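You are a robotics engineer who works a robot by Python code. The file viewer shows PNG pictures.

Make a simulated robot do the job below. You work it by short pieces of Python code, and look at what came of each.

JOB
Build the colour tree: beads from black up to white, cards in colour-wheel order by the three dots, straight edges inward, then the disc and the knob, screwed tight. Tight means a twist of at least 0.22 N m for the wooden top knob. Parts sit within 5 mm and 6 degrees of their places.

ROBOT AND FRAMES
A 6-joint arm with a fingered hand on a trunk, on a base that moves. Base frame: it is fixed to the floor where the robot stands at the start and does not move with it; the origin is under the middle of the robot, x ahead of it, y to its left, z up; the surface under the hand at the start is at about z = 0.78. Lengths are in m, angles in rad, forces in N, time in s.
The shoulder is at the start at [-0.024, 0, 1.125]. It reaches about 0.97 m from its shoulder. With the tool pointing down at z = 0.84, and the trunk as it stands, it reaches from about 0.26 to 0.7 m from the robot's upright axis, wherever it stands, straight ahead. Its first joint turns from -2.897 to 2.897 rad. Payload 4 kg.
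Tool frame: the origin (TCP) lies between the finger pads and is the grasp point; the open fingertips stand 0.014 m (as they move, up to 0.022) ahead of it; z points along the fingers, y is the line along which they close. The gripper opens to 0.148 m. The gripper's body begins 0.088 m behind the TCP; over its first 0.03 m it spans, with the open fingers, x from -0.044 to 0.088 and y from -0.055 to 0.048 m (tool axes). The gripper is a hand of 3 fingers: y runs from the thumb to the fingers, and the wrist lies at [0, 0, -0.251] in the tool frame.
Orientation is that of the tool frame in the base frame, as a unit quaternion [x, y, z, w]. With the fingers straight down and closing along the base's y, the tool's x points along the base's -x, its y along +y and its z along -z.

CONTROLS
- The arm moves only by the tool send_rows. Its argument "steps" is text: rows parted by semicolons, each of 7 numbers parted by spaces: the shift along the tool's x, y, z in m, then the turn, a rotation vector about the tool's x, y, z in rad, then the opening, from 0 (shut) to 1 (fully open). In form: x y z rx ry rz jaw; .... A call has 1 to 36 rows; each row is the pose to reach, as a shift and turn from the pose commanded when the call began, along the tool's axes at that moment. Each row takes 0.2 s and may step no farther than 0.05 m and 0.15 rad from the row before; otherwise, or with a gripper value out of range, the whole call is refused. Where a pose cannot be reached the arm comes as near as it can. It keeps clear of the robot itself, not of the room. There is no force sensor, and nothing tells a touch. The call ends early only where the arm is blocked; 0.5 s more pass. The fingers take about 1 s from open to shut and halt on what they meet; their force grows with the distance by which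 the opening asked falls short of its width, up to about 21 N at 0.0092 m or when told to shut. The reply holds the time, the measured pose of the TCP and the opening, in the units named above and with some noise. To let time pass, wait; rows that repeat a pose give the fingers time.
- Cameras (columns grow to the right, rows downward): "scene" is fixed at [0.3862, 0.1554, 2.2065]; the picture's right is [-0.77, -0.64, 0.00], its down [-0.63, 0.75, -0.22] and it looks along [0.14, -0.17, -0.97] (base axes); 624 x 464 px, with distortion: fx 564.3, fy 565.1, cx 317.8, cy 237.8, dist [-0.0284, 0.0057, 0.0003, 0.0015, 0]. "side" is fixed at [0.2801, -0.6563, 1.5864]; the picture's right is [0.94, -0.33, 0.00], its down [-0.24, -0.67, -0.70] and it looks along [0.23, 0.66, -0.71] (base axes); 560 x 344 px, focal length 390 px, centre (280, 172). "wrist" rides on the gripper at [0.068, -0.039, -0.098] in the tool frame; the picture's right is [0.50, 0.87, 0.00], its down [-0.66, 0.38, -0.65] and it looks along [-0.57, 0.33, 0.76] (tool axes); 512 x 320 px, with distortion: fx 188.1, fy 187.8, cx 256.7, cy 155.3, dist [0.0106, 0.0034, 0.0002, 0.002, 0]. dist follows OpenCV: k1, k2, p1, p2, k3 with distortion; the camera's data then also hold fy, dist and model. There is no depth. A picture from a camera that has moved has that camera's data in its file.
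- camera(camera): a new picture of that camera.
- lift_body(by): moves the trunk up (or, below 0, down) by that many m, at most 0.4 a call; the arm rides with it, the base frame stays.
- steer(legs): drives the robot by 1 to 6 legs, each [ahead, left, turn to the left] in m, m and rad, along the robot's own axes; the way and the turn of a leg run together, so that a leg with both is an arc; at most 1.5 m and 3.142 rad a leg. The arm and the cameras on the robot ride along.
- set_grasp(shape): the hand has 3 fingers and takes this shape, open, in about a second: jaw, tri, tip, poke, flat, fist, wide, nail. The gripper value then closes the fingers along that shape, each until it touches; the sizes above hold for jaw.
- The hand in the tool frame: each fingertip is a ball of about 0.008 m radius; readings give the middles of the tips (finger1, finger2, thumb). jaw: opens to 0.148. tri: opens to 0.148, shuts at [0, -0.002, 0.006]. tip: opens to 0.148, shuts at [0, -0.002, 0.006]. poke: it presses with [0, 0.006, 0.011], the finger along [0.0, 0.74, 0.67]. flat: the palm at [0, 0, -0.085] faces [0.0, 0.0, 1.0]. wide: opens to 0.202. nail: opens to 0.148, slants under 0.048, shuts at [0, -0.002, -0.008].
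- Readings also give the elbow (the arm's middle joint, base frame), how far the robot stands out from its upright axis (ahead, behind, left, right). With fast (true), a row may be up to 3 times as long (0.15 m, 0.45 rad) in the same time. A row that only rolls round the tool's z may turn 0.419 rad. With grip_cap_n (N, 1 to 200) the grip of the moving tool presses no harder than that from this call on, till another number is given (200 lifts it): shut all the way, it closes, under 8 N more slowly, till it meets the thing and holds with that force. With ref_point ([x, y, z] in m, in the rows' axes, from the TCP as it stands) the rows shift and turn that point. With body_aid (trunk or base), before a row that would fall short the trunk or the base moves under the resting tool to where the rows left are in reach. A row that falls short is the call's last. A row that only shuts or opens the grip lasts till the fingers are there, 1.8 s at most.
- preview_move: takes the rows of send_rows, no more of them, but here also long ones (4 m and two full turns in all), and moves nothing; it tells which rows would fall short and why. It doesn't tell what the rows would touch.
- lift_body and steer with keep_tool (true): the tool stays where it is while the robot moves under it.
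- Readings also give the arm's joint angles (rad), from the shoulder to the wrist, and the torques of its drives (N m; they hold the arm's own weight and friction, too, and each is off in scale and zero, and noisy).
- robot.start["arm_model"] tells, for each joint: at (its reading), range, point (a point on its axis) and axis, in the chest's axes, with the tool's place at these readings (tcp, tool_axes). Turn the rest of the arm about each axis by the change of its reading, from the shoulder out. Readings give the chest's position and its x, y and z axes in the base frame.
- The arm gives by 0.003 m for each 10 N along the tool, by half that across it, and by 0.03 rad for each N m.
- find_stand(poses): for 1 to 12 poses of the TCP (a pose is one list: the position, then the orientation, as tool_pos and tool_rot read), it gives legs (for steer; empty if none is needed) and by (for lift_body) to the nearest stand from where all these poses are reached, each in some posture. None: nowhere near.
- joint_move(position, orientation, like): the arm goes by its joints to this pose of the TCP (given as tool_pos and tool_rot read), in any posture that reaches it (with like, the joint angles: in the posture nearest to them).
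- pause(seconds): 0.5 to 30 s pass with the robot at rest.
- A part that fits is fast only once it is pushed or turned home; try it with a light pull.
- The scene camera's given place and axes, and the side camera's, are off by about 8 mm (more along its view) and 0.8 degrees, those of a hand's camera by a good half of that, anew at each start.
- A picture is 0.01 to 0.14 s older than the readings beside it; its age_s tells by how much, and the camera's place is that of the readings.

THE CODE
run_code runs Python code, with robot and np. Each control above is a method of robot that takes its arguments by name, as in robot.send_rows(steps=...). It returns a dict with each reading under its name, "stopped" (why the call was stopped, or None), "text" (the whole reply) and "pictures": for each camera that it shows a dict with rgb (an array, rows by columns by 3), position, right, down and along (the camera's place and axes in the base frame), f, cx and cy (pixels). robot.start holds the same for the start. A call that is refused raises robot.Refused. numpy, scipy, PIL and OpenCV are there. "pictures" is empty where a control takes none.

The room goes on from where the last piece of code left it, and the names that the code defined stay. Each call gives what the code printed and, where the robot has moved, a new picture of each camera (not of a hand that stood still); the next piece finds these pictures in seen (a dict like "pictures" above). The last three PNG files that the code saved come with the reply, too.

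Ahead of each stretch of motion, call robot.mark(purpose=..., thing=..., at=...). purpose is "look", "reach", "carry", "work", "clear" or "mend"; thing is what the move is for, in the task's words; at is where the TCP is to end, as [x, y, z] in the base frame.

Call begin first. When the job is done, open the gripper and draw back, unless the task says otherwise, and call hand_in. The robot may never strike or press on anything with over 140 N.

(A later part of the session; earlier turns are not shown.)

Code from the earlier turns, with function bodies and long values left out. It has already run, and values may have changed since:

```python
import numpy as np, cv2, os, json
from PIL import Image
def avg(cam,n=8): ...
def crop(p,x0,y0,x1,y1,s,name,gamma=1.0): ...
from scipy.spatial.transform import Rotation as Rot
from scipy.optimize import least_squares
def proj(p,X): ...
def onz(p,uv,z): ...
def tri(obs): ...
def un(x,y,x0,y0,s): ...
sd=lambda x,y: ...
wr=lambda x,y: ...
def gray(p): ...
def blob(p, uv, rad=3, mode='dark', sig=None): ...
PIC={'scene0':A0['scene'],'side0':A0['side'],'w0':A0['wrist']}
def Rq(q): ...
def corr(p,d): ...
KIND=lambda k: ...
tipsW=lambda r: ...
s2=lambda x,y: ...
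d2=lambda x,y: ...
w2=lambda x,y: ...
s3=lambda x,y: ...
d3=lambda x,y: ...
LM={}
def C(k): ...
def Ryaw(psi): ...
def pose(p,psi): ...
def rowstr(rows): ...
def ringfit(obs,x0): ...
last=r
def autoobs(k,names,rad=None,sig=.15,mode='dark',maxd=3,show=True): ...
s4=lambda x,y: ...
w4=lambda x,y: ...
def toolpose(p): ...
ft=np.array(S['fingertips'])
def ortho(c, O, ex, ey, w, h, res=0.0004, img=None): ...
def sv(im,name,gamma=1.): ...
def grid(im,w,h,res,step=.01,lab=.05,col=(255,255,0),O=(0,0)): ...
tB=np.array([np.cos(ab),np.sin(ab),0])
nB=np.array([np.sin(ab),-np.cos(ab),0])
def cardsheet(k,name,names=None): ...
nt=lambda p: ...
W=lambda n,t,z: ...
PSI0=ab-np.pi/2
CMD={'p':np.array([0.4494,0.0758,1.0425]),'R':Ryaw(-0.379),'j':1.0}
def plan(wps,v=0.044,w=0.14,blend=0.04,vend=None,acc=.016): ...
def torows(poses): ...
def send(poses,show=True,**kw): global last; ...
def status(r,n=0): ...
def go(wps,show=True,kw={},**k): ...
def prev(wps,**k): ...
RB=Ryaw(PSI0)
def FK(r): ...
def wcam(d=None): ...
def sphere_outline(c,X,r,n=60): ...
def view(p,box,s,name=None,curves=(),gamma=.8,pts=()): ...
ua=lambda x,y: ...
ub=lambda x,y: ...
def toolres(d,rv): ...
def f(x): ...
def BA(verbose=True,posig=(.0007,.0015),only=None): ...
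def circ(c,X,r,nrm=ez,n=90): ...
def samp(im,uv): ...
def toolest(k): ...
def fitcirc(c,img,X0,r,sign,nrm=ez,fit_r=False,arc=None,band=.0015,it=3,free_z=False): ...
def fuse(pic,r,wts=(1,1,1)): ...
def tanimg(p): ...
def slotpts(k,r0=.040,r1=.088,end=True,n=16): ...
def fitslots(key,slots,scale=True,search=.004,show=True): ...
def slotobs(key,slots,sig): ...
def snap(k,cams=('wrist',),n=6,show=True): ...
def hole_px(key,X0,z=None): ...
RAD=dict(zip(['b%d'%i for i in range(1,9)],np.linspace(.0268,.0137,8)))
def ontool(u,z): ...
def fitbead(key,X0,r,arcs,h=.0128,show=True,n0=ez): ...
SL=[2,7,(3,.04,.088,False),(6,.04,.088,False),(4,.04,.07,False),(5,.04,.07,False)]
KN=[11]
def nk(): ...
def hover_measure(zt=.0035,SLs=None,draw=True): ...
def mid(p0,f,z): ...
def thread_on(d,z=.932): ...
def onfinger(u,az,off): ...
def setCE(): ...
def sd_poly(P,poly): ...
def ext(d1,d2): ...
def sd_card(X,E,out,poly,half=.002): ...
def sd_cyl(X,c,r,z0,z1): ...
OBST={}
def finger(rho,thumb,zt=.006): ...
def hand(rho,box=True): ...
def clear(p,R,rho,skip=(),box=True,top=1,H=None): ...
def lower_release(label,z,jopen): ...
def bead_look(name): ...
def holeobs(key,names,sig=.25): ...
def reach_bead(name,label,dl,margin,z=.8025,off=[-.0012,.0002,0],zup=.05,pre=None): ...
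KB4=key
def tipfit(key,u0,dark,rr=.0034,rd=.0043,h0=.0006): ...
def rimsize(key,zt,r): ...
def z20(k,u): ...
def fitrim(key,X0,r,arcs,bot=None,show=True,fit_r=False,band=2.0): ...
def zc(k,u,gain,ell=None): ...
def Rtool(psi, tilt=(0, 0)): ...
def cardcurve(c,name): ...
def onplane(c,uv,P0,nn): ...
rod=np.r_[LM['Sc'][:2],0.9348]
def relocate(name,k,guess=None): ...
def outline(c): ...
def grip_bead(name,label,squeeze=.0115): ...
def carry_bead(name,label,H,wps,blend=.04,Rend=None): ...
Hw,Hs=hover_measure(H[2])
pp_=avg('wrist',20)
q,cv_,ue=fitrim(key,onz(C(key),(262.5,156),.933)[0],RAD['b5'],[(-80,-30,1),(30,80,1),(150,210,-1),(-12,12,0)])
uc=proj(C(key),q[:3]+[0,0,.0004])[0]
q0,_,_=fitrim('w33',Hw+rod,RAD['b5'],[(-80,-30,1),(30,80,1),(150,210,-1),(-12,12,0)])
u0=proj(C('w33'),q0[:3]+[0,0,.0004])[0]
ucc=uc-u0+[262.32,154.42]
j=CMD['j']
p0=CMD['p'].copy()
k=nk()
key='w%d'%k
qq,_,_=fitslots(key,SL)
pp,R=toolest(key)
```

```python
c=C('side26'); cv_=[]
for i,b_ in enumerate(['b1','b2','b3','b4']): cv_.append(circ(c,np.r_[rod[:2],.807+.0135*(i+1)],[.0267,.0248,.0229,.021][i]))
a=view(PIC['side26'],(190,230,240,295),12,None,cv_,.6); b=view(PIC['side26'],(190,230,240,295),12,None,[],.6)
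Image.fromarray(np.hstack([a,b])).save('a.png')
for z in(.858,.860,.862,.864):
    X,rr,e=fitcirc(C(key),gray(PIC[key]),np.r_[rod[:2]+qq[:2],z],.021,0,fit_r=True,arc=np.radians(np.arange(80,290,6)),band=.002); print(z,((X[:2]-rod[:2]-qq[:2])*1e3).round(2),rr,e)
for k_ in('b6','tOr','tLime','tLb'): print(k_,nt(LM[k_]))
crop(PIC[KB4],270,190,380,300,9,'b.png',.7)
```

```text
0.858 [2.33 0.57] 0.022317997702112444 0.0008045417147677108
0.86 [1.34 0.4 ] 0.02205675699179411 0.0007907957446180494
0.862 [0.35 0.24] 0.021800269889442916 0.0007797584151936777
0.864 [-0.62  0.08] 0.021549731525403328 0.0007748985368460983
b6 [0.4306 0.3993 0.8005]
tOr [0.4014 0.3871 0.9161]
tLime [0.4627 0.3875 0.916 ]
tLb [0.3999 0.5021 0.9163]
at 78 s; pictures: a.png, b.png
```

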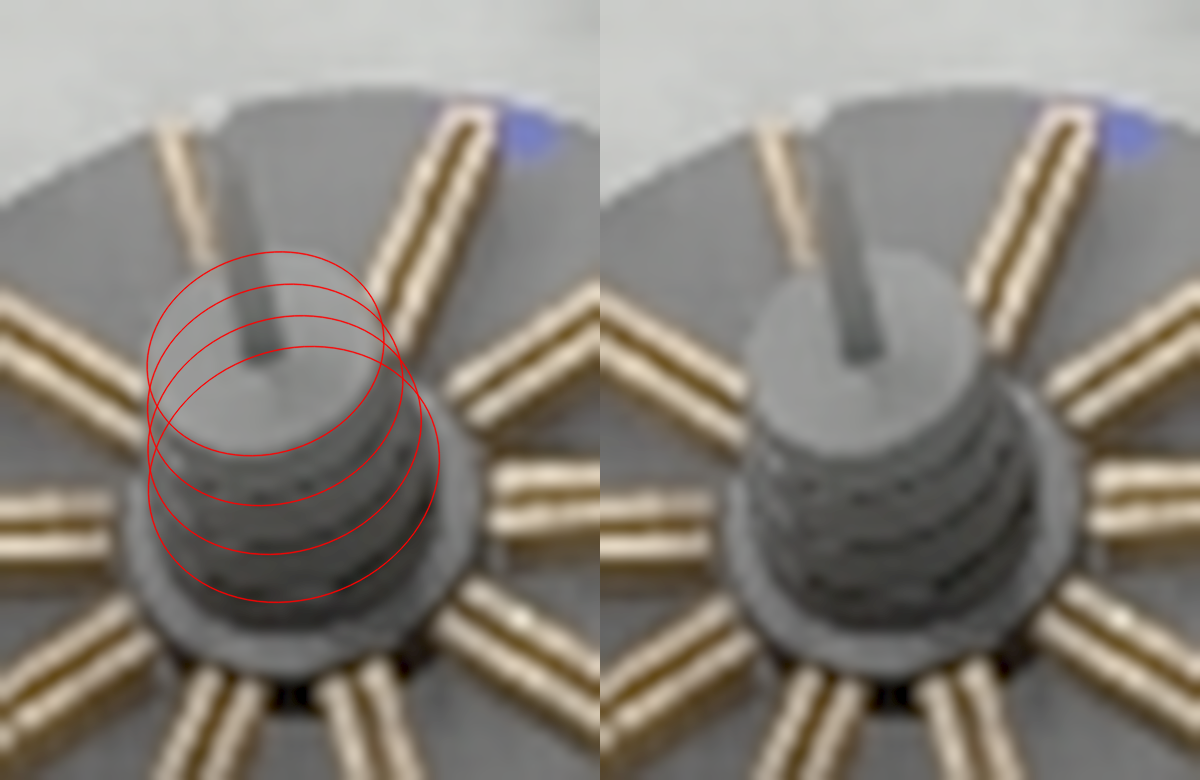

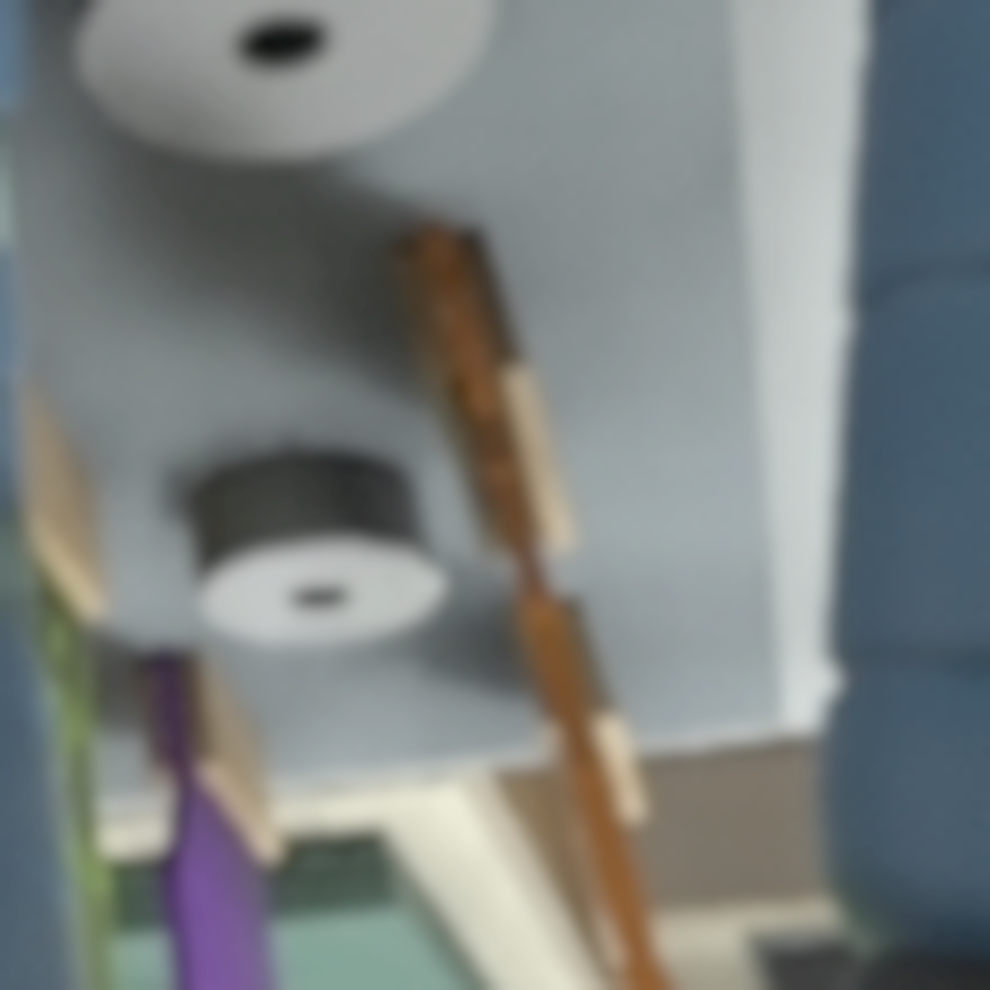

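```python
def IK(p,R,q0=None):
    r0=dict(last); q0=np.array(last['joint angles'] if q0 is None else q0); idx=[0,1,3,4,5,6]
    def f(x):
        q=q0.copy(); q[idx]=x; r0['joint angles']=q; pp,RR=FK(r0); return np.r_[pp-p,.2*Rot.from_matrix(RR@R.T).as_rotvec()]
    r=least_squares(f,q0[idx]); q=q0.copy(); q[idx]=r.x; return q,np.abs(r.fun).max()
del OBST['b5']
TIP2=np.array([-.0707,.0414,.0066])
def dragpose(n,t,z,az,tilt,tip=TIP2,base=30):
    a=np.radians(az); R=Rtool(PSI0+np.radians(az-base),(-np.radians(tilt)*np.cos(a),-np.radians(tilt)*np.sin(a)))
    return W(n,t,z)-R@tip,R
for az in(-25,-15,-5):
  for tilt in(0,3,5):
    p,R=dragpose(.4306,.4,.807,az,tilt); print(az,tilt,clear(p,R,.082,['b6'],top=2),'low tips',(p+ft@R.T)[:,2].round(4))
for tilt in(0,4):
    q=None
    for n_,t_ in((.4306,.4),(.41,.415),(.38,.416),(.36,.416),(.34,.416)):
        p,R=dragpose(n_,t_,.807,-12,tilt); q,e=IK(p,R,q); print(tilt,n_,q.round(2),round(e,4),clear(p,R,.082,['b6']))
for dl in(-60,-30,0,30,60):
    R=Ryaw(PSI0+np.radians(dl)); p=W(.338,.416,.798); print(dl,IK(p,R)[0].round(2),clear(p,R,.034,['b6']))
```

```text
-25 0 [(0.7, 'lblue', 'palm'), (11.9, 'orange', 'F2')] low tips [0.8074 0.807  0.8072]
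-25 3 [(1.6, 'lblue', 'palm'), (11.6, 'orange', 'F2')] low tips [0.801  0.807  0.8008]
-25 5 [(1.3, 'lblue', 'palm'), (11.6, 'orange', 'F2')] low tips [0.7967 0.807  0.7965]
-15 0 [(8.0, 'orange', 'F2'), (8.7, 'lblue', 'palm')] low tips [0.8074 0.807  0.8072]
-15 3 [(8.1, 'orange', 'F2'), (9.0, 'lblue', 'palm')] low tips [0.801  0.807  0.8008]
-15 5 [(8.1, 'orange', 'F2'), (9.2, 'lblue', 'palm')] low tips [0.7967 0.807  0.7965]
-5 0 [(3.9, 'orange', 'F2'), (15.9, 'rack_orange', 'F2')] low tips [0.8074 0.807  0.8072]
-5 3 [(3.7, 'orange', 'F2'), (15.8, 'rack_orange', 'F2')] low tips [0.801  0.807  0.8008]
-5 5 [(3.7, 'orange', 'F2'), (15.6, 'rack_orange', 'F2')] low tips [0.7967 0.807  0.7965]
0 0.4306 [-0.41  0.55  0.    2.25 -0.24  0.22 -0.17] 0.0 [(6.9, 'orange', 'F2')]
0 0.41 [-0.47  0.55  0.    2.28 -0.3   0.2  -0.04] 0.0 [(9.2, 'lblue', 'F2')]
0 0.38 [-0.51  0.53  0.    2.36 -0.45  0.15  0.15] 0.0 [(19.5, 'rack_orange', 'F2')]
0 0.36 [-0.54  0.52  0.    2.42 -0.63  0.12  0.36] 0.0 [(33.5, 'rack_orange', 'F2')]
0 0.34 [-0.58  0.51  0.    2.47 -0.93  0.09  0.7 ] 0.0 [(50.9, 'rack_orange', 'F2')]
4 0.4306 [-0.44  0.56  0.    2.29 -0.71  0.15  0.32] 0.0 [(6.8, 'orange', 'F2')]
4 0.41 [-0.5   0.56  0.    2.32 -0.86  0.15  0.54] 0.0 [(9.6, 'lblue', 'F2')]
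4 0.38 [-0.55  0.54  0.    2.4  -1.26  0.12  0.99] 0.0 [(19.5, 'rack_orange', 'F2')]
4 0.36 [-0.58  0.53  0.    2.45 -1.58  0.12  1.34] 0.0 [(33.5, 'rack_orange', 'F2')]
4 0.34 [-0.62  0.53  0.    2.5  -1.86  0.14  1.67] 0.0 [(51.0, 'rack_orange', 'F2')]
-60 [-0.42  0.59  0.    2.27 -0.33  0.17  0.25] [(0.2, 'orange', 'F2')]
-30 [-0.42  0.59  0.    2.27 -0.33  0.17 -0.27] [(2.8, 'lblue', 'palm')]
0 [-0.42  0.59  0.    2.27 -0.33  0.17 -0.8 ] [(-0.9, 'lblue', 'F2')]
30 [-0.42  0.59  0.    2.27 -0.33  0.17 -1.32] [(7.7, 'orange', 'palm')]
60 [-0.42  0.59  0.    2.27 -0.33  0.17 -1.84] [(0.2, 'orange', 'T')]
at 78 s; pictures: none, as the robot has not moved
```

```python
CMD_=CMD['p'].copy()
tg=CMD['p']+[-.0004,0,0]; tg[2]=.8795
robot.mark(purpose='carry',thing='fifth bead',at=list(tg))
go([(tg,None,None,.022)])
robot.mark(purpose='clear',thing='fifth bead',at=list(tg+[0,0,.06]))
send([(tg,CMD['R'],.36)],show=False)
pD,RD=dragpose(.4306,.4003,.807,-15,0); p0=CMD['p'].copy()
robot.mark(purpose='reach',thing='sixth bead',at=list(pD))
wps=[(p0+[.003,0,.06],RB,.4),(W(.33,.10,.965),Ryaw(PSI0-.2),.7),(W(.345,.30,.965),Ryaw(PSI0-.6),1),(pD-.012*nB+[0,0,.145],RD,1),(pD+[0,0,.014],RD,1,.03)]
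bl=[.035,.1,.08,.05]
ps=plan(wps,blend=bl); print(len(ps),'clearance',[clear(p,R,j*.074+.008,['b6'])[0][0] for p,R,j in ps]); prev(wps,blend=bl)
assert min(clear(p,R,j*.074+.008,['b6'])[0][0] for p,R,j in ps)>5
send(ps)
k=nk(); snap(k,('wrist','side')); key='w%d'%k
p,R=toolest(key); f3=np.array(last['fingertips']); print('tip',nt(p+R@f3[1]))
view(PIC[key],(180,110,340,260),7,'a.png',[circ(C(key),LM['b6'],RAD['b6']),cardcurve(C(key),'orange'),cardcurve(C(key),'lblue')],.7)
```

```text
t=79.1 rows=3 cmd [ 0.2962 -0.1772  0.8795] read-cmd [-0.4 -0.8 -0.8] rot [-2.  2. -4.]
   grip 0.0322 tips [[0.0179, 0.0109, 0.0033], [-0.0187, 0.0114, 0.0039], [-0.0001, -0.0172, 0.0036]] tq [1.91, -14.95, 0.7, -4.12, 0.06, -0.17, 0.0] q [0.771, 0.51, 0.0, 2.023, 0.178, 0.522, -2.457] trunk [-0.275, 0.042]
18 clearance [200.3, 210.3, 199.0, 177.0, 162.5, 155.9, 138.4, 107.3, 83.2, 65.5, 45.7, 32.4, 20.6, 12.4, 10.7, 7.5, 7.9, 8.3]
every row is in reach
t=84.0 rows=18 cmd [0.4903 0.2455 0.8276] read-cmd [-0.8 -0.4 -0. ] rot [0. 0. 0.]
   grip 0.146 tips [[0.07, 0.0412, 0.0059], [-0.0709, 0.0404, 0.0058], [0.0, -0.0824, 0.0055]] tq [-0.57, -15.4, 0.61, -2.7, -0.03, -0.19, 0.04] q [-0.415, 0.518, 0.0, 2.248, -0.211, 0.26, -0.134] trunk [-0.275, 0.042]
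fused-cmd [-0.8 -0.7 -0.5] [-0.5  0.9 -1.8]
tip [0.4295 0.3983 0.8213]
at 84 s; pictures: scene, wrist, side, a.png
```

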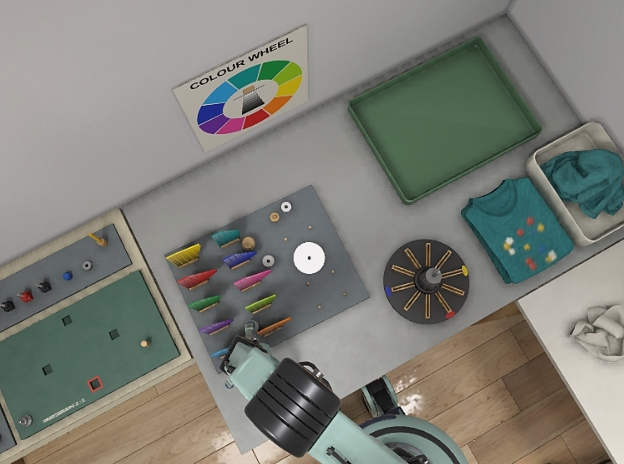

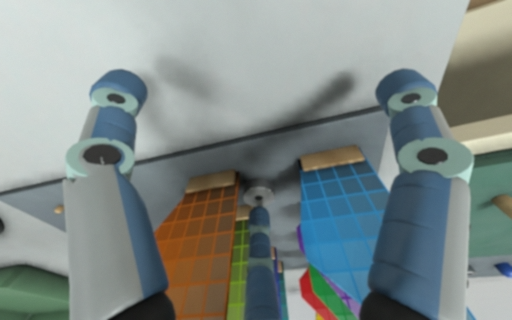

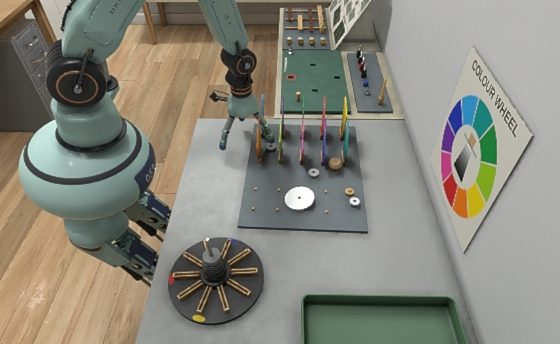

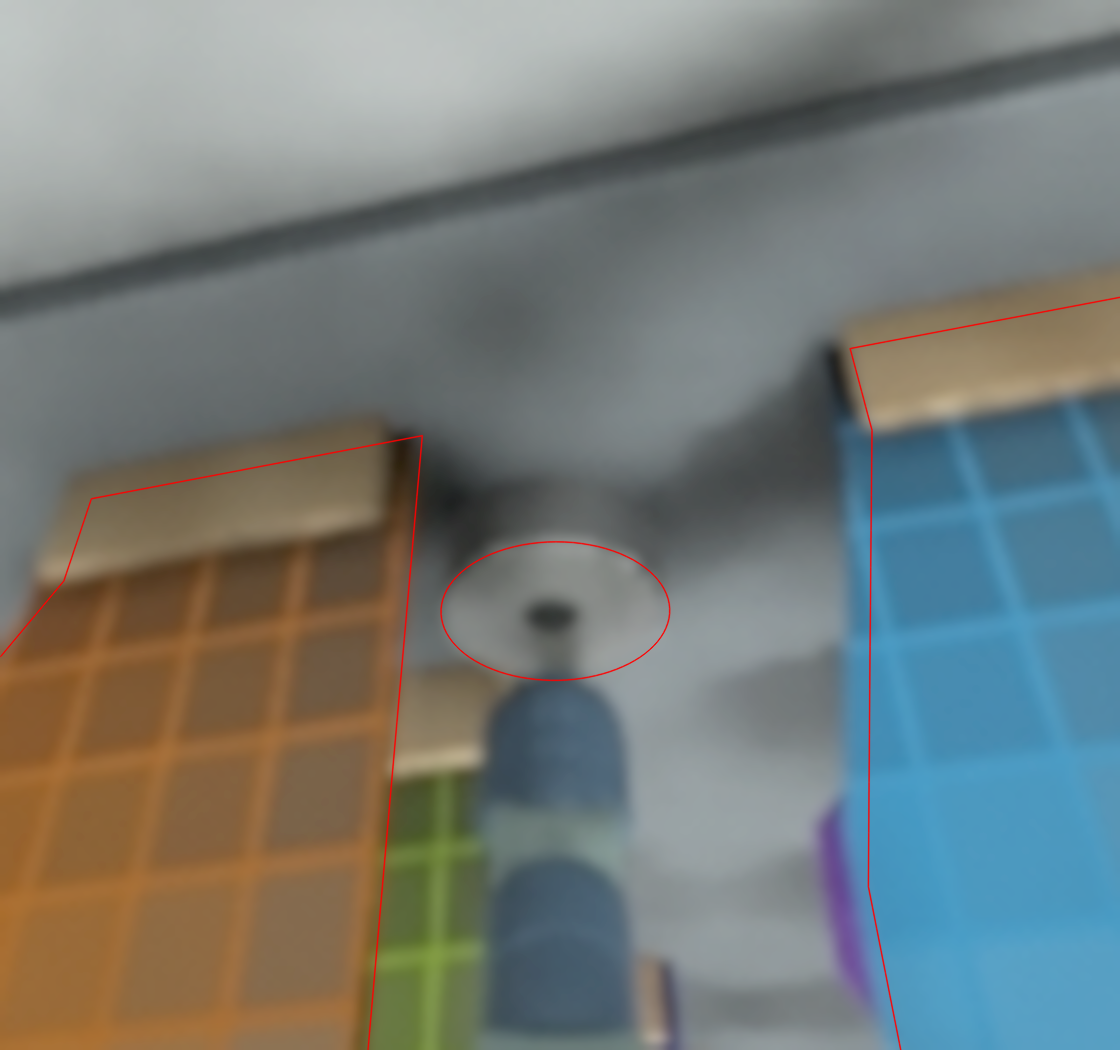

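```python
tq0=np.array(last['joint torques'])
p1=CMD['p']+.001*nB+.0005*tB+[0,0,-.0143]
robot.mark(purpose='reach',thing='sixth bead',at=list(p1))
go([(p1,None,None,.006)]); print('dT',np.array(last['joint torques'])-tq0)
dT=np.array(last['joint torques'])-tq0
if .6<dT[1]<4:
    p2=p1-.018*nB+.0125*tB; p3=p1-.04*nB+.0145*tB
    robot.mark(purpose='work',thing='sixth bead',at=list(p3))
    go([(p2,None,None,.009),(p3,None,None,.009)],blend=.008); print('dT',np.array(last['joint torques'])-tq0)
k=nk(); snap(k,('wrist','side')); key='w%d'%k
p,R=toolest(key); f3=np.array(last['fingertips']); tp=p+R@f3[1]; print('tip',nt(tp))
view(PIC[key],(180,110,340,260),7,'a.png',[circ(C(key),np.r_[tp[:2],.8005],RAD['b6'])],.7)
```

```text
t=84.9 rows=3 cmd [0.4915 0.2455 0.8133] read-cmd [-0.9 -1.   1.1] rot [-2. -6. -2.]
   grip 0.146 tips [[0.07, 0.0412, 0.0059], [-0.0712, 0.0416, 0.0055], [0.0, -0.0824, 0.0055]] tq [-0.71, -14.01, 0.55, -2.75, 0.22, -0.19, -0.16] q [-0.417, 0.557, 0.0, 2.241, -0.257, 0.227, -0.087] trunk [-0.275, 0.042]
dT [-0.14  1.39 -0.06 -0.05  0.25  0.   -0.2 ]
t=86.3 rows=5 cmd [0.4606 0.2748 0.8133] read-cmd [ 0.3 -1.2  1.5] rot [-3. -5.  0.]
   grip 0.1473 tips [[0.07, 0.0412, 0.0059], [-0.07, 0.0407, 0.0062], [0.0, -0.0824, 0.0055]] tq [-0.81, -14.01, 0.59, -1.94, 0.14, 0.07, 0.0] q [-0.501, 0.534, 0.0, 2.33, -0.405, 0.171, 0.143] trunk [-0.275, 0.042]
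dT [-0.24  1.39 -0.02  0.76  0.17  0.26 -0.04]
fused-cmd [-0.1 -1.   0.7] [-3.3 -3.6  0.1]
tip [0.3909 0.4143 0.8082]
at 86 s; pictures: scene, wrist, side, a.png
```

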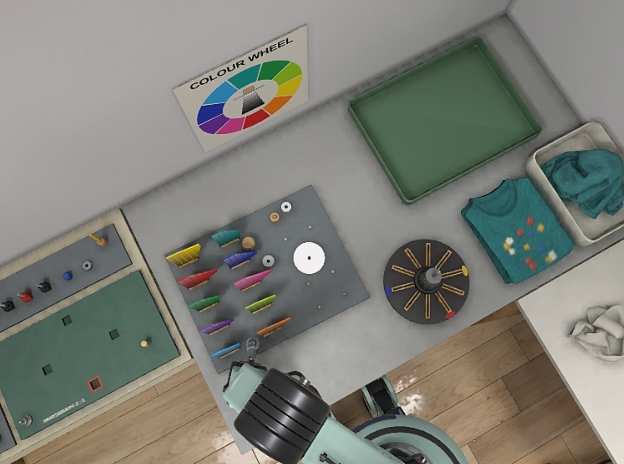

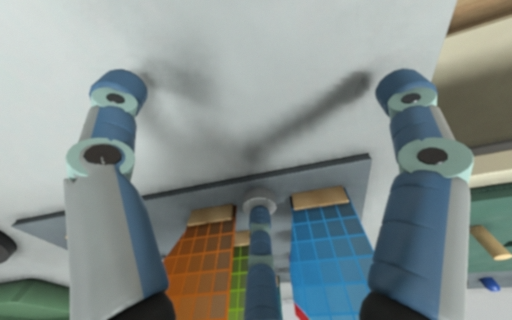

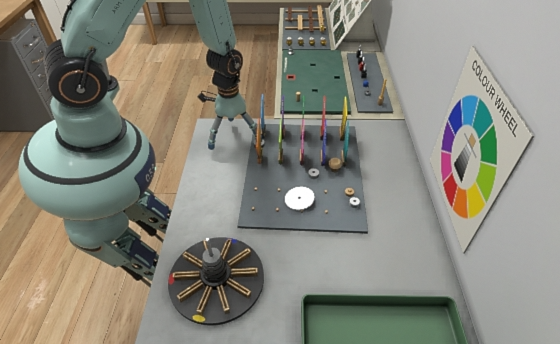

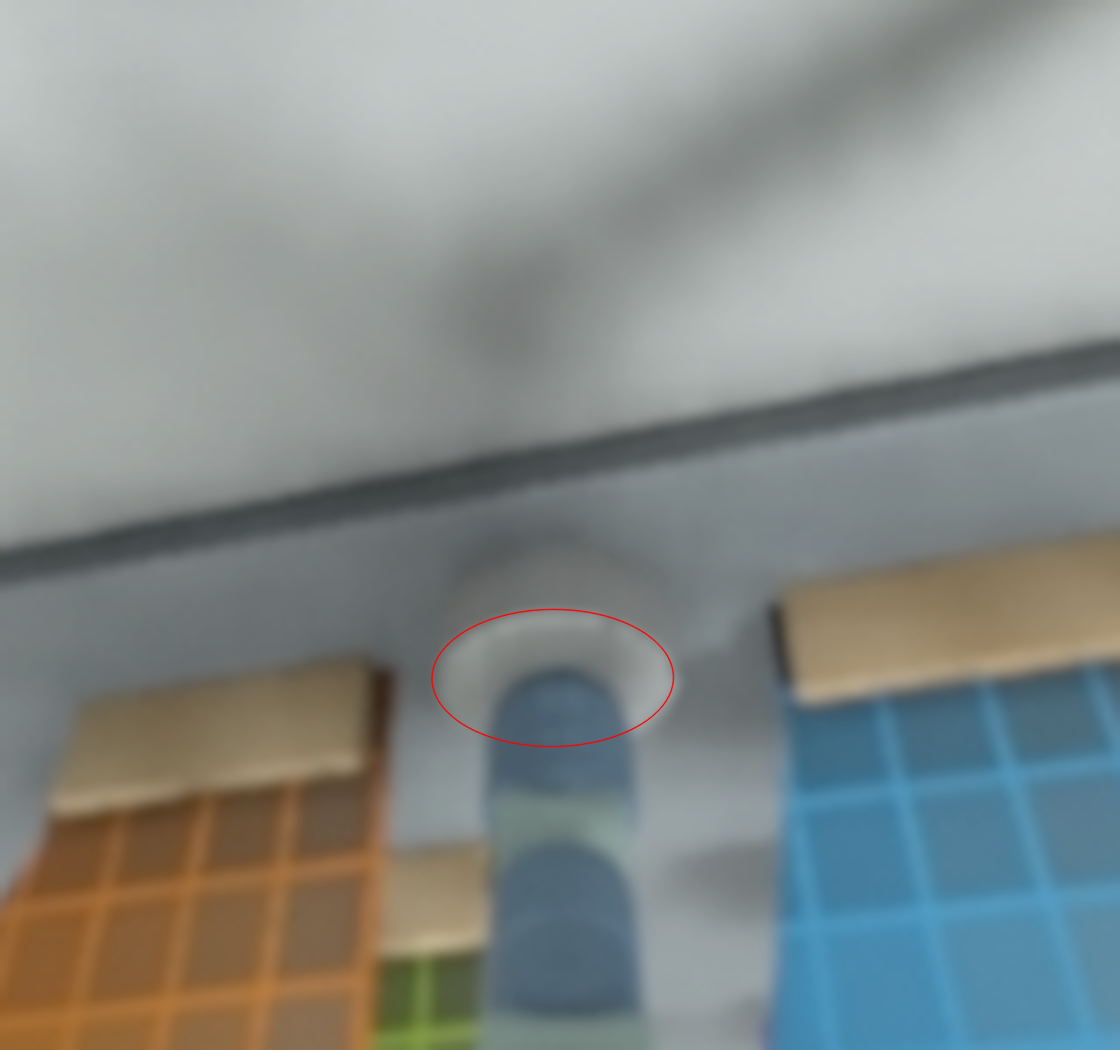

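```python
c=C(key); e_top=nt(onz(c,un(550,481,180,110,7),.7875)[0]); print('edge',e_top)
print('table',nt(onplane(c,un(550,447,180,110,7),W(e_top[0],0,0),nB)[0]))
ne=e_top[0]; th=.7875-onplane(c,un(550,447,180,110,7),W(ne,0,0),nB)[0][2]; print(ne,th)
p1=CMD['p'].copy(); n1=.3912
prof=[(ne+.002,0),(ne-.008,-.0012),(ne-.016,-.003),(ne-.021,-th),(.337,-th)]
wps=[(p1+(n_-n1)*nB+[0,0,dz],None,None,.008) for n_,dz in prof]
print(IK(wps[-1][0],RD)[0].round(2)); prev(wps,blend=.001)
if .004<th<.008:
    robot.mark(purpose='work',thing='sixth bead',at=list(wps[-1][0]))
    go(wps,blend=.001)
    k=nk(); snap(k,('wrist','side','scene')); key='w%d'%k
    p,R=toolest(key); f3=np.array(last['fingertips']); tp=p+R@f3[1]; print('tip',nt(tp))
    view(PIC[key],(180,110,340,260),7,'a.png',[circ(C(key),np.r_[tp[:2],.8005-th],RAD['b6'])],.7)
```

```text
edge [0.3636 0.4213 0.7875]
table [0.3636 0.4213 0.7812]
0.3635889970279035 0.006284532860943215
[-0.59  0.53  0.    2.46 -1.1   0.08  0.93]
every row is in reach
t=88.2 rows=7 cmd [0.4109 0.2965 0.807 ] read-cmd [ 0.3 -0.4  1.7] rot [-1. -2.  0.]
   grip 0.146 tips [[0.07, 0.0412, 0.0059], [-0.07, 0.0407, 0.0062], [0.0, -0.0824, 0.0055]] tq [-0.27, -12.97, 0.61, -1.28, 0.09, -0.19, -0.02] q [-0.586, 0.532, 0.0, 2.459, -1.093, 0.084, 0.922] trunk [-0.275, 0.042]
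fused-cmd [ 0.9 -0.6  0.6] [-0.7 -0.7 -1.2]
tip [0.3374 0.415  0.8015]
at 88 s; pictures: scene, wrist, side, a.png
```

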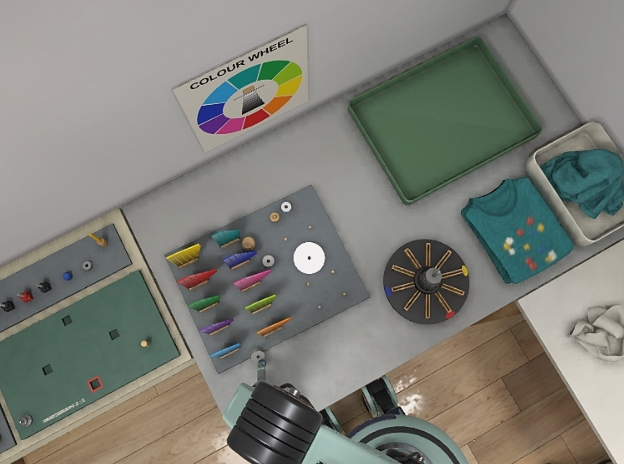

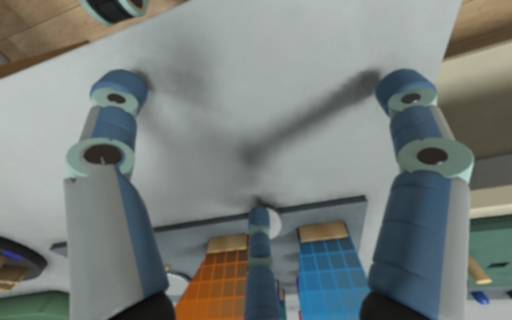

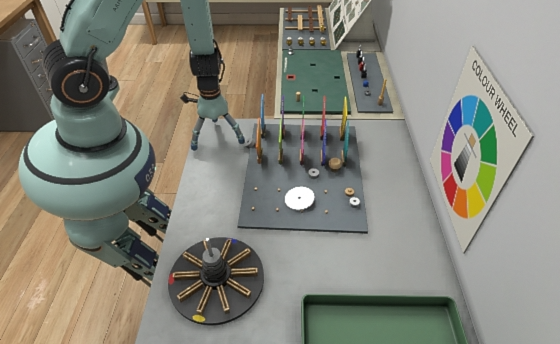

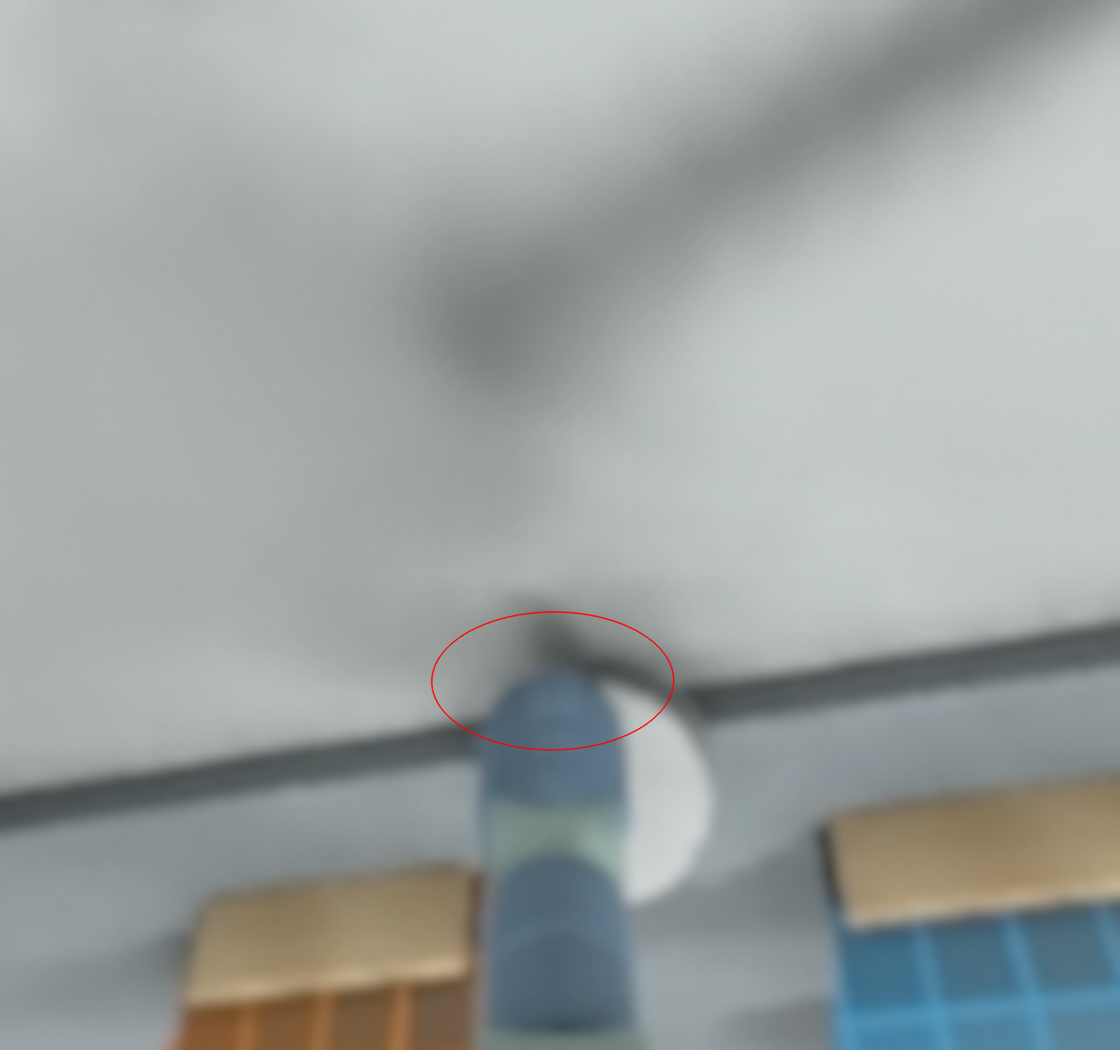

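```python
a=view(PIC['side%d'%k],(228,122,268,162),14,None,[],.7); b=view(PIC['scene%d'%k],(238,336,278,376),14,None,[],.7)
Image.fromarray(np.hstack([a,b])).save('a.png')
X,e=relocate('b6',k,W(.357,.414,.799)); print(nt(X),e)
```

```text
scene [0.3584 0.4159 0.8005]
side [-0.0863 -0.1838  0.8005]
[0.2193 0.0577 1.0703] [array([181. , -18.5]), array([ 149.1, -170.7])]
at 88 s; pictures: a.png
```

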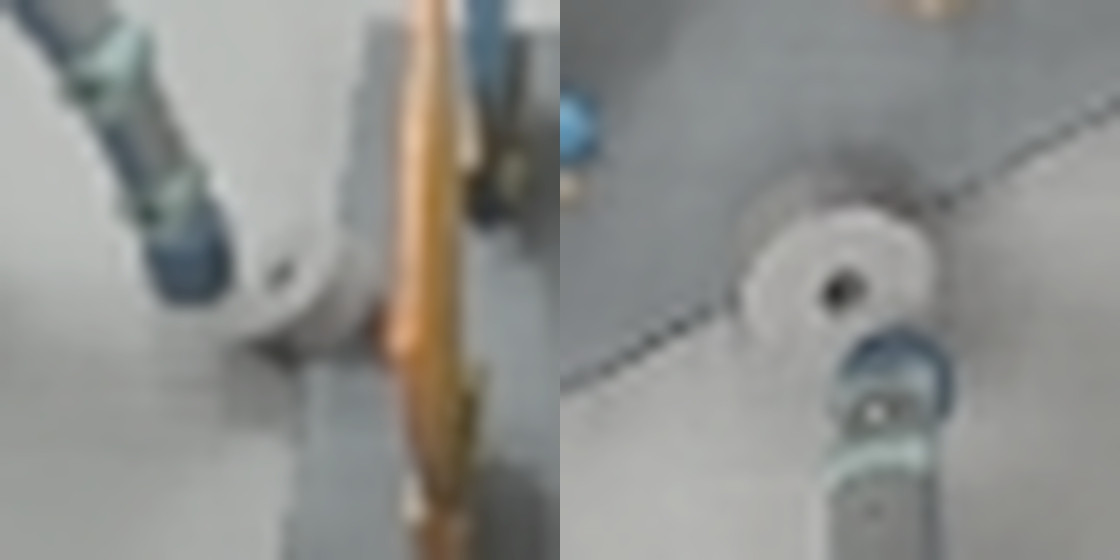

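```python
def tipat(n,t,z): return dragpose(n,t,z,-15,0)[0]
robot.mark(purpose='mend',thing='sixth bead',at=list(tipat(.397,.4165,.80)))
wps=[(tipat(.335,.415,.828),None,None,.02),(tipat(.397,.4165,.828),None,None,.025),(tipat(.397,.4165,.818),None,None,.012)]
ps=plan(wps,blend=[.012,.008]); print([clear(p,R,.082,['b6'])[0][0] for p,R,j in ps],clear(tipat(.397,.4165,.7995),RD,.082,['b6'],top=2))
send(ps)
k=nk(); snap(k,('wrist','side','scene')); key='w%d'%k
p,R=toolest(key); f3=np.array(last['fingertips']); tp=p+R@f3[1]; print('tip',nt(tp))
a=view(PIC['side%d'%k],(228,122,268,162),14,None,[],.7); b=view(PIC['scene%d'%k],(238,336,278,376),14,None,[],.7); c_=view(PIC[key],(225,150,295,230),7,None,[],.7)
Image.fromarray(np.hstack([a,b,c_])).save('a.png')
```

```text
[55.0, 54.6, 36.9, 19.9, 11.9, 11.7] [(14.1, 'lblue', 'F2'), (15.5, 'rack_orange', 'F2')]
t=89.9 rows=6 cmd [0.466  0.2737 0.8246] read-cmd [-1. -1.  1.] rot [-1. -2.  0.]
   grip 0.1467 tips [[0.07, 0.0412, 0.0059], [-0.0714, 0.0402, 0.0058], [0.0, -0.0824, 0.0055]] tq [-0.72, -14.68, 0.62, -2.6, -0.05, -0.14, 0.04] q [-0.497, 0.508, 0.0, 2.318, -0.312, 0.209, 0.047] trunk [-0.275, 0.042]
fused-cmd [-0.9 -0.9  0. ] [-0.6 -0.7 -0.7]
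tip [0.3962 0.414  0.8189]
at 90 s; pictures: scene, wrist, side, a.png
```

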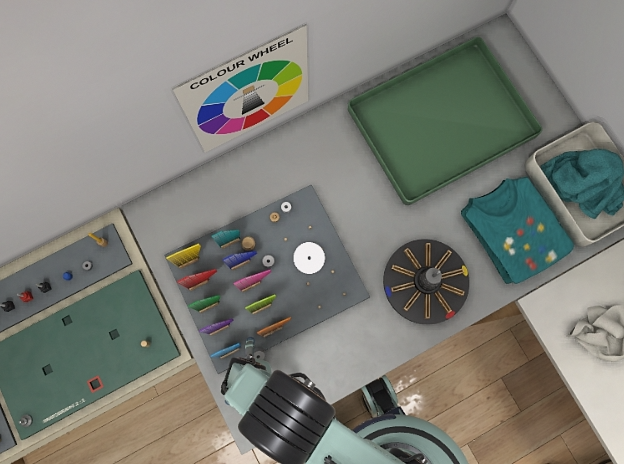

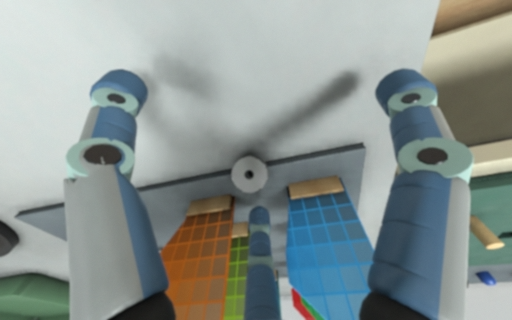

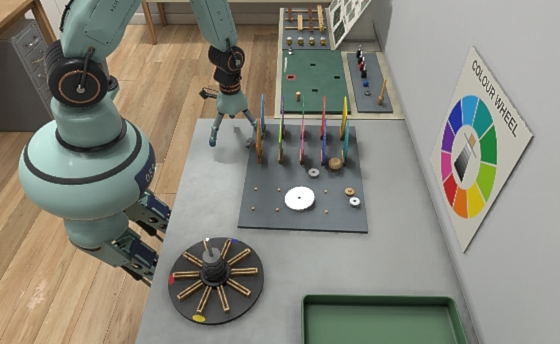

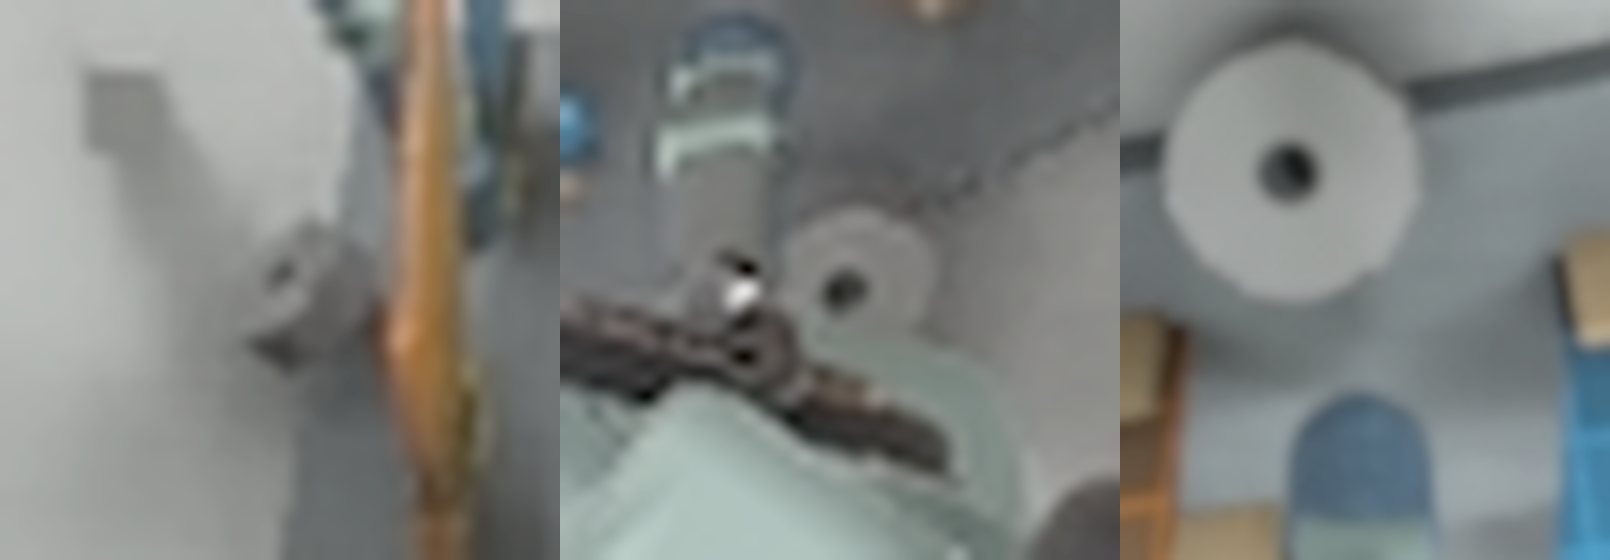

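```python
c=C(key); u=blob(PIC[key],(249,174),5); Xh,e=tri([(c,u),(C('scene%d'%k),blob(PIC['scene%d'%k],un(843,290,198,336,14),2.8))]); print(nt(Xh),e)
tb=nt(Xh)[1]+.002; nh=nt(Xh)[0]+.0008
assert abs(nh-.359)<.004 and abs(tb-.417)<.005
path=[(.392,.832),(nh+.004,.831),(nh+.005,.823),(nh+.014,.818),(nh+.022,.8125),(nh+.022,.8105)]
robot.mark(purpose='mend',thing='sixth bead',at=list(tipat(nh+.022,tb,.8105)))
go([(tipat(n_,tb,z_),None,None,.02 if i<2 else .008) for i,(n_,z_) in enumerate(path)],blend=.004)
k=nk(); snap(k,('wrist','side','scene')); key='w%d'%k
p,R=toolest(key); f3=np.array(last['fingertips']); tp=p+R@f3[1]; print('tip',nt(tp))
a=view(PIC['side%d'%k],(228,122,268,162),14,None,[],.7); c_=view(PIC[key],(225,160,295,240),7,None,[circ(C(key),W(.37,tb-.002,.8005),RAD['b6'])],.7)
Image.fromarray(np.hstack([a,c_])).save('a.png')
```

```text
[0.3584 0.416  0.7995] [array([-0.1, -0. ]), array([-0.,  0.])]
t=91.7 rows=7 cmd [0.4522 0.2814 0.8171] read-cmd [-0.4  0.7  1.6] rot [-1. -2.  0.]
   grip 0.1467 tips [[0.07, 0.0412, 0.0059], [-0.0714, 0.0402, 0.0058], [0.0, -0.0824, 0.0055]] tq [-0.5, -13.84, 0.58, -2.33, -0.06, -0.13, 0.03] q [-0.525, 0.52, 0.0, 2.353, -0.417, 0.168, 0.18] trunk [-0.275, 0.042]
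fused-cmd [-0.7  0.5  0.8] [-0.9 -0.2 -1. ]
tip [0.38   0.4167 0.8122]
at 92 s; pictures: scene, wrist, side, a.png
```

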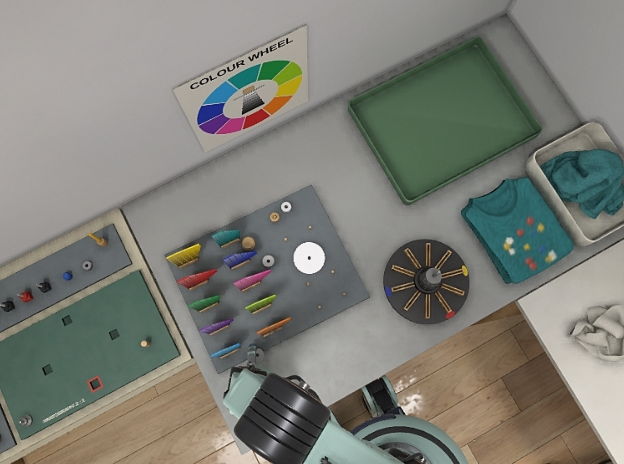

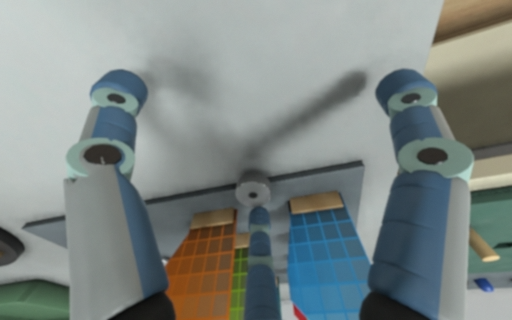

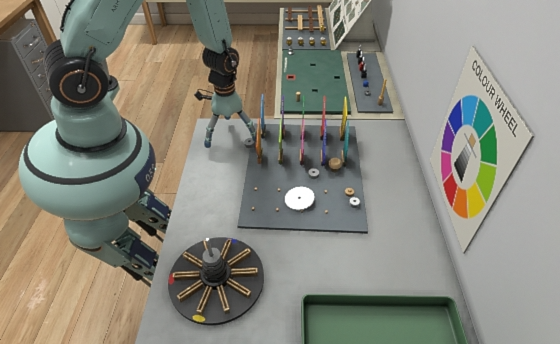

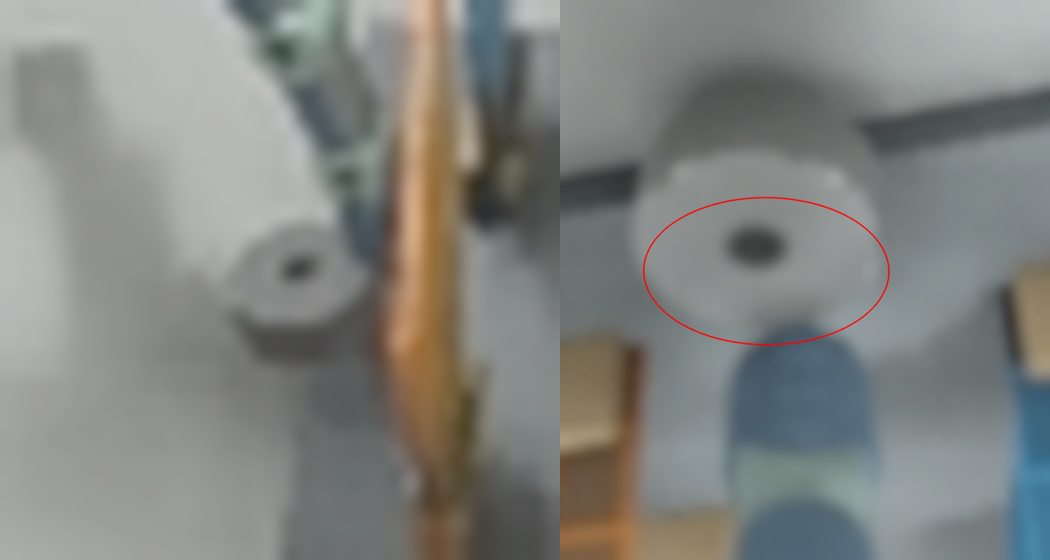

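```python
c=C(key); u=blob(PIC[key],(253,195),4.5); Xh,e=tri([(c,u),(C('side%d'%k),blob(PIC['side%d'%k],un(298,268,228,122,14),2.6))]); print(nt(Xh),e)
tb=np.clip(nt(Xh)[1],.411,.418)+.0013
path=[(.379,.8065),(.369,.8035),(.358,.799),(.354,.7975)]
robot.mark(purpose='work',thing='sixth bead',at=list(tipat(.354,tb,.7975)))
go([(tipat(n_,tb,z_),None,None,.007) for i,(n_,z_) in enumerate(path)],blend=.003)
k=nk(); snap(k,('wrist','side','scene')); key='w%d'%k
p,R=toolest(key); f3=np.array(last['fingertips']); tp=p+R@f3[1]; print('tip',nt(tp))
a=view(PIC['side%d'%k],(220,122,260,162),14,None,[],.7); c_=view(PIC[key],(225,150,295,230),7,None,[],.7)
Image.fromarray(np.hstack([a,c_])).save('a.png')
```

```text
[0.3631 0.4165 0.8007] [array([0.1, 0.1]), array([-0.,  0.])]
t=93.1 rows=5 cmd [0.4271 0.2922 0.8041] read-cmd [ 4.6 -0.5  5.4] rot [-11. -17.   3.]
   grip 0.1471 tips [[0.07, 0.0412, 0.0059], [-0.076, 0.0444, 0.0032], [0.0, -0.0824, 0.0055]] tq [-1.5, -10.38, 0.5, 0.61, 0.21, -0.14, 0.09] q [-0.571, 0.534, 0.0, 2.416, -0.929, 0.108, 0.737] trunk [-0.275, 0.042]
fused-cmd [ 3.9 -1.   5. ] [-11.8 -17.    1.4]
tip [0.3639 0.417  0.8078]
at 93 s; pictures: scene, wrist, side, a.png
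```

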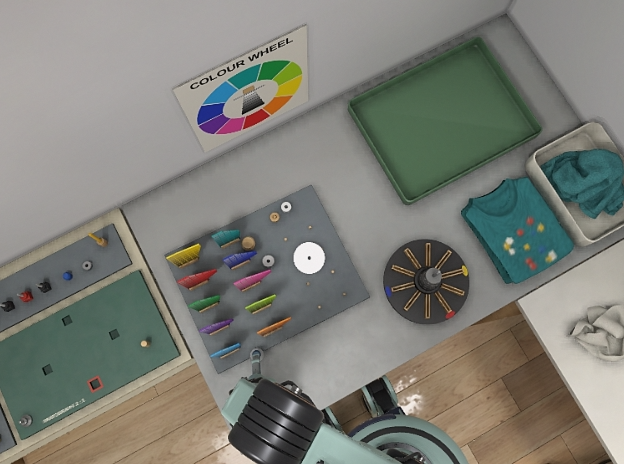

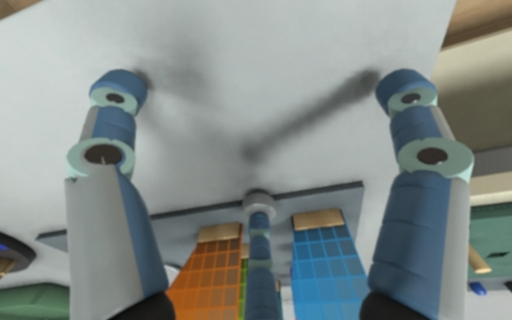

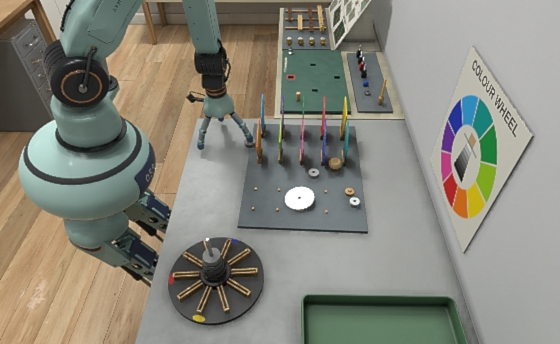

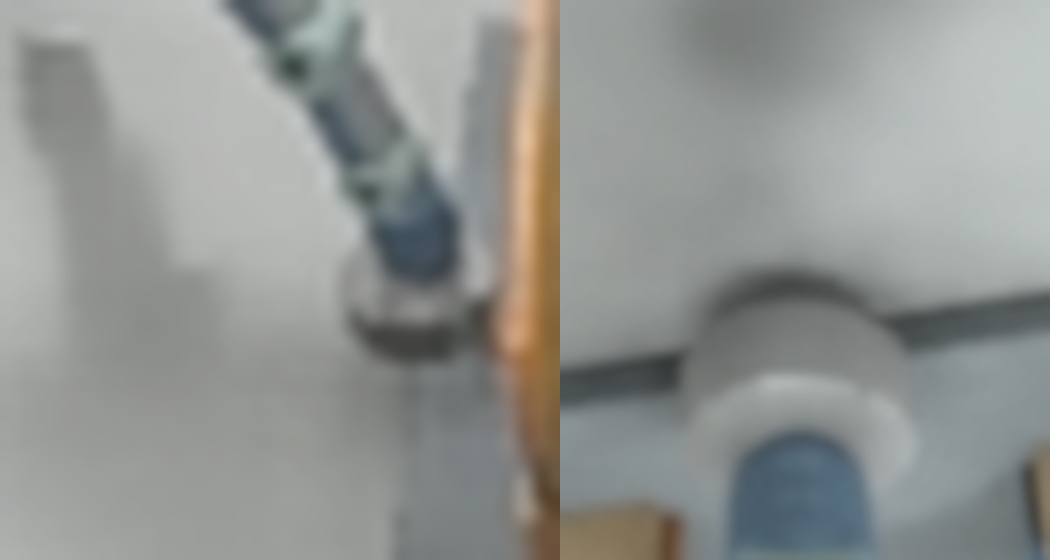

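```python
path=[(.3615,.8045),(.364,.811),(.366,.8235),(.395,.8235),(.395,.7992)]
robot.mark(purpose='mend',thing='sixth bead',at=list(tipat(.395,tb,.7992)))
go([(tipat(n_,tb,z_),None,None,[.008,.008,.015,.02,.014][i]) for i,(n_,z_) in enumerate(path)],blend=[.002,.002,.007,.007])
k=nk(); snap(k,('wrist','side','scene')); key='w%d'%k
p,R=toolest(key); f3=np.array(last['fingertips']); tp=p+R@f3[1]; print('tip',nt(tp))
a=view(PIC['side%d'%k],(228,122,268,162),14,None,[],.7); c_=view(PIC[key],(225,150,295,230),7,None,[],.7)
Image.fromarray(np.hstack([a,c_])).save('a.png')
```

```text
t=95.0 rows=7 cmd [0.4647 0.2758 0.8058] read-cmd [-0.2  0.6 -1.5] rot [-2.  1. -2.]
   grip 0.1463 tips [[0.07, 0.0412, 0.0059], [-0.0713, 0.041, 0.0064], [0.0, -0.0824, 0.0055]] tq [-1.02, -15.1, 0.58, -1.98, -0.04, -0.18, 0.04] q [-0.504, 0.567, 0.0, 2.311, -0.417, 0.161, 0.161] trunk [-0.275, 0.042]
fused-cmd [-1.4  0.9 -1.8] [-1.5  0.7 -2.3]
tip [0.3935 0.4172 0.7977]
at 95 s; pictures: scene, wrist, side, a.png
```

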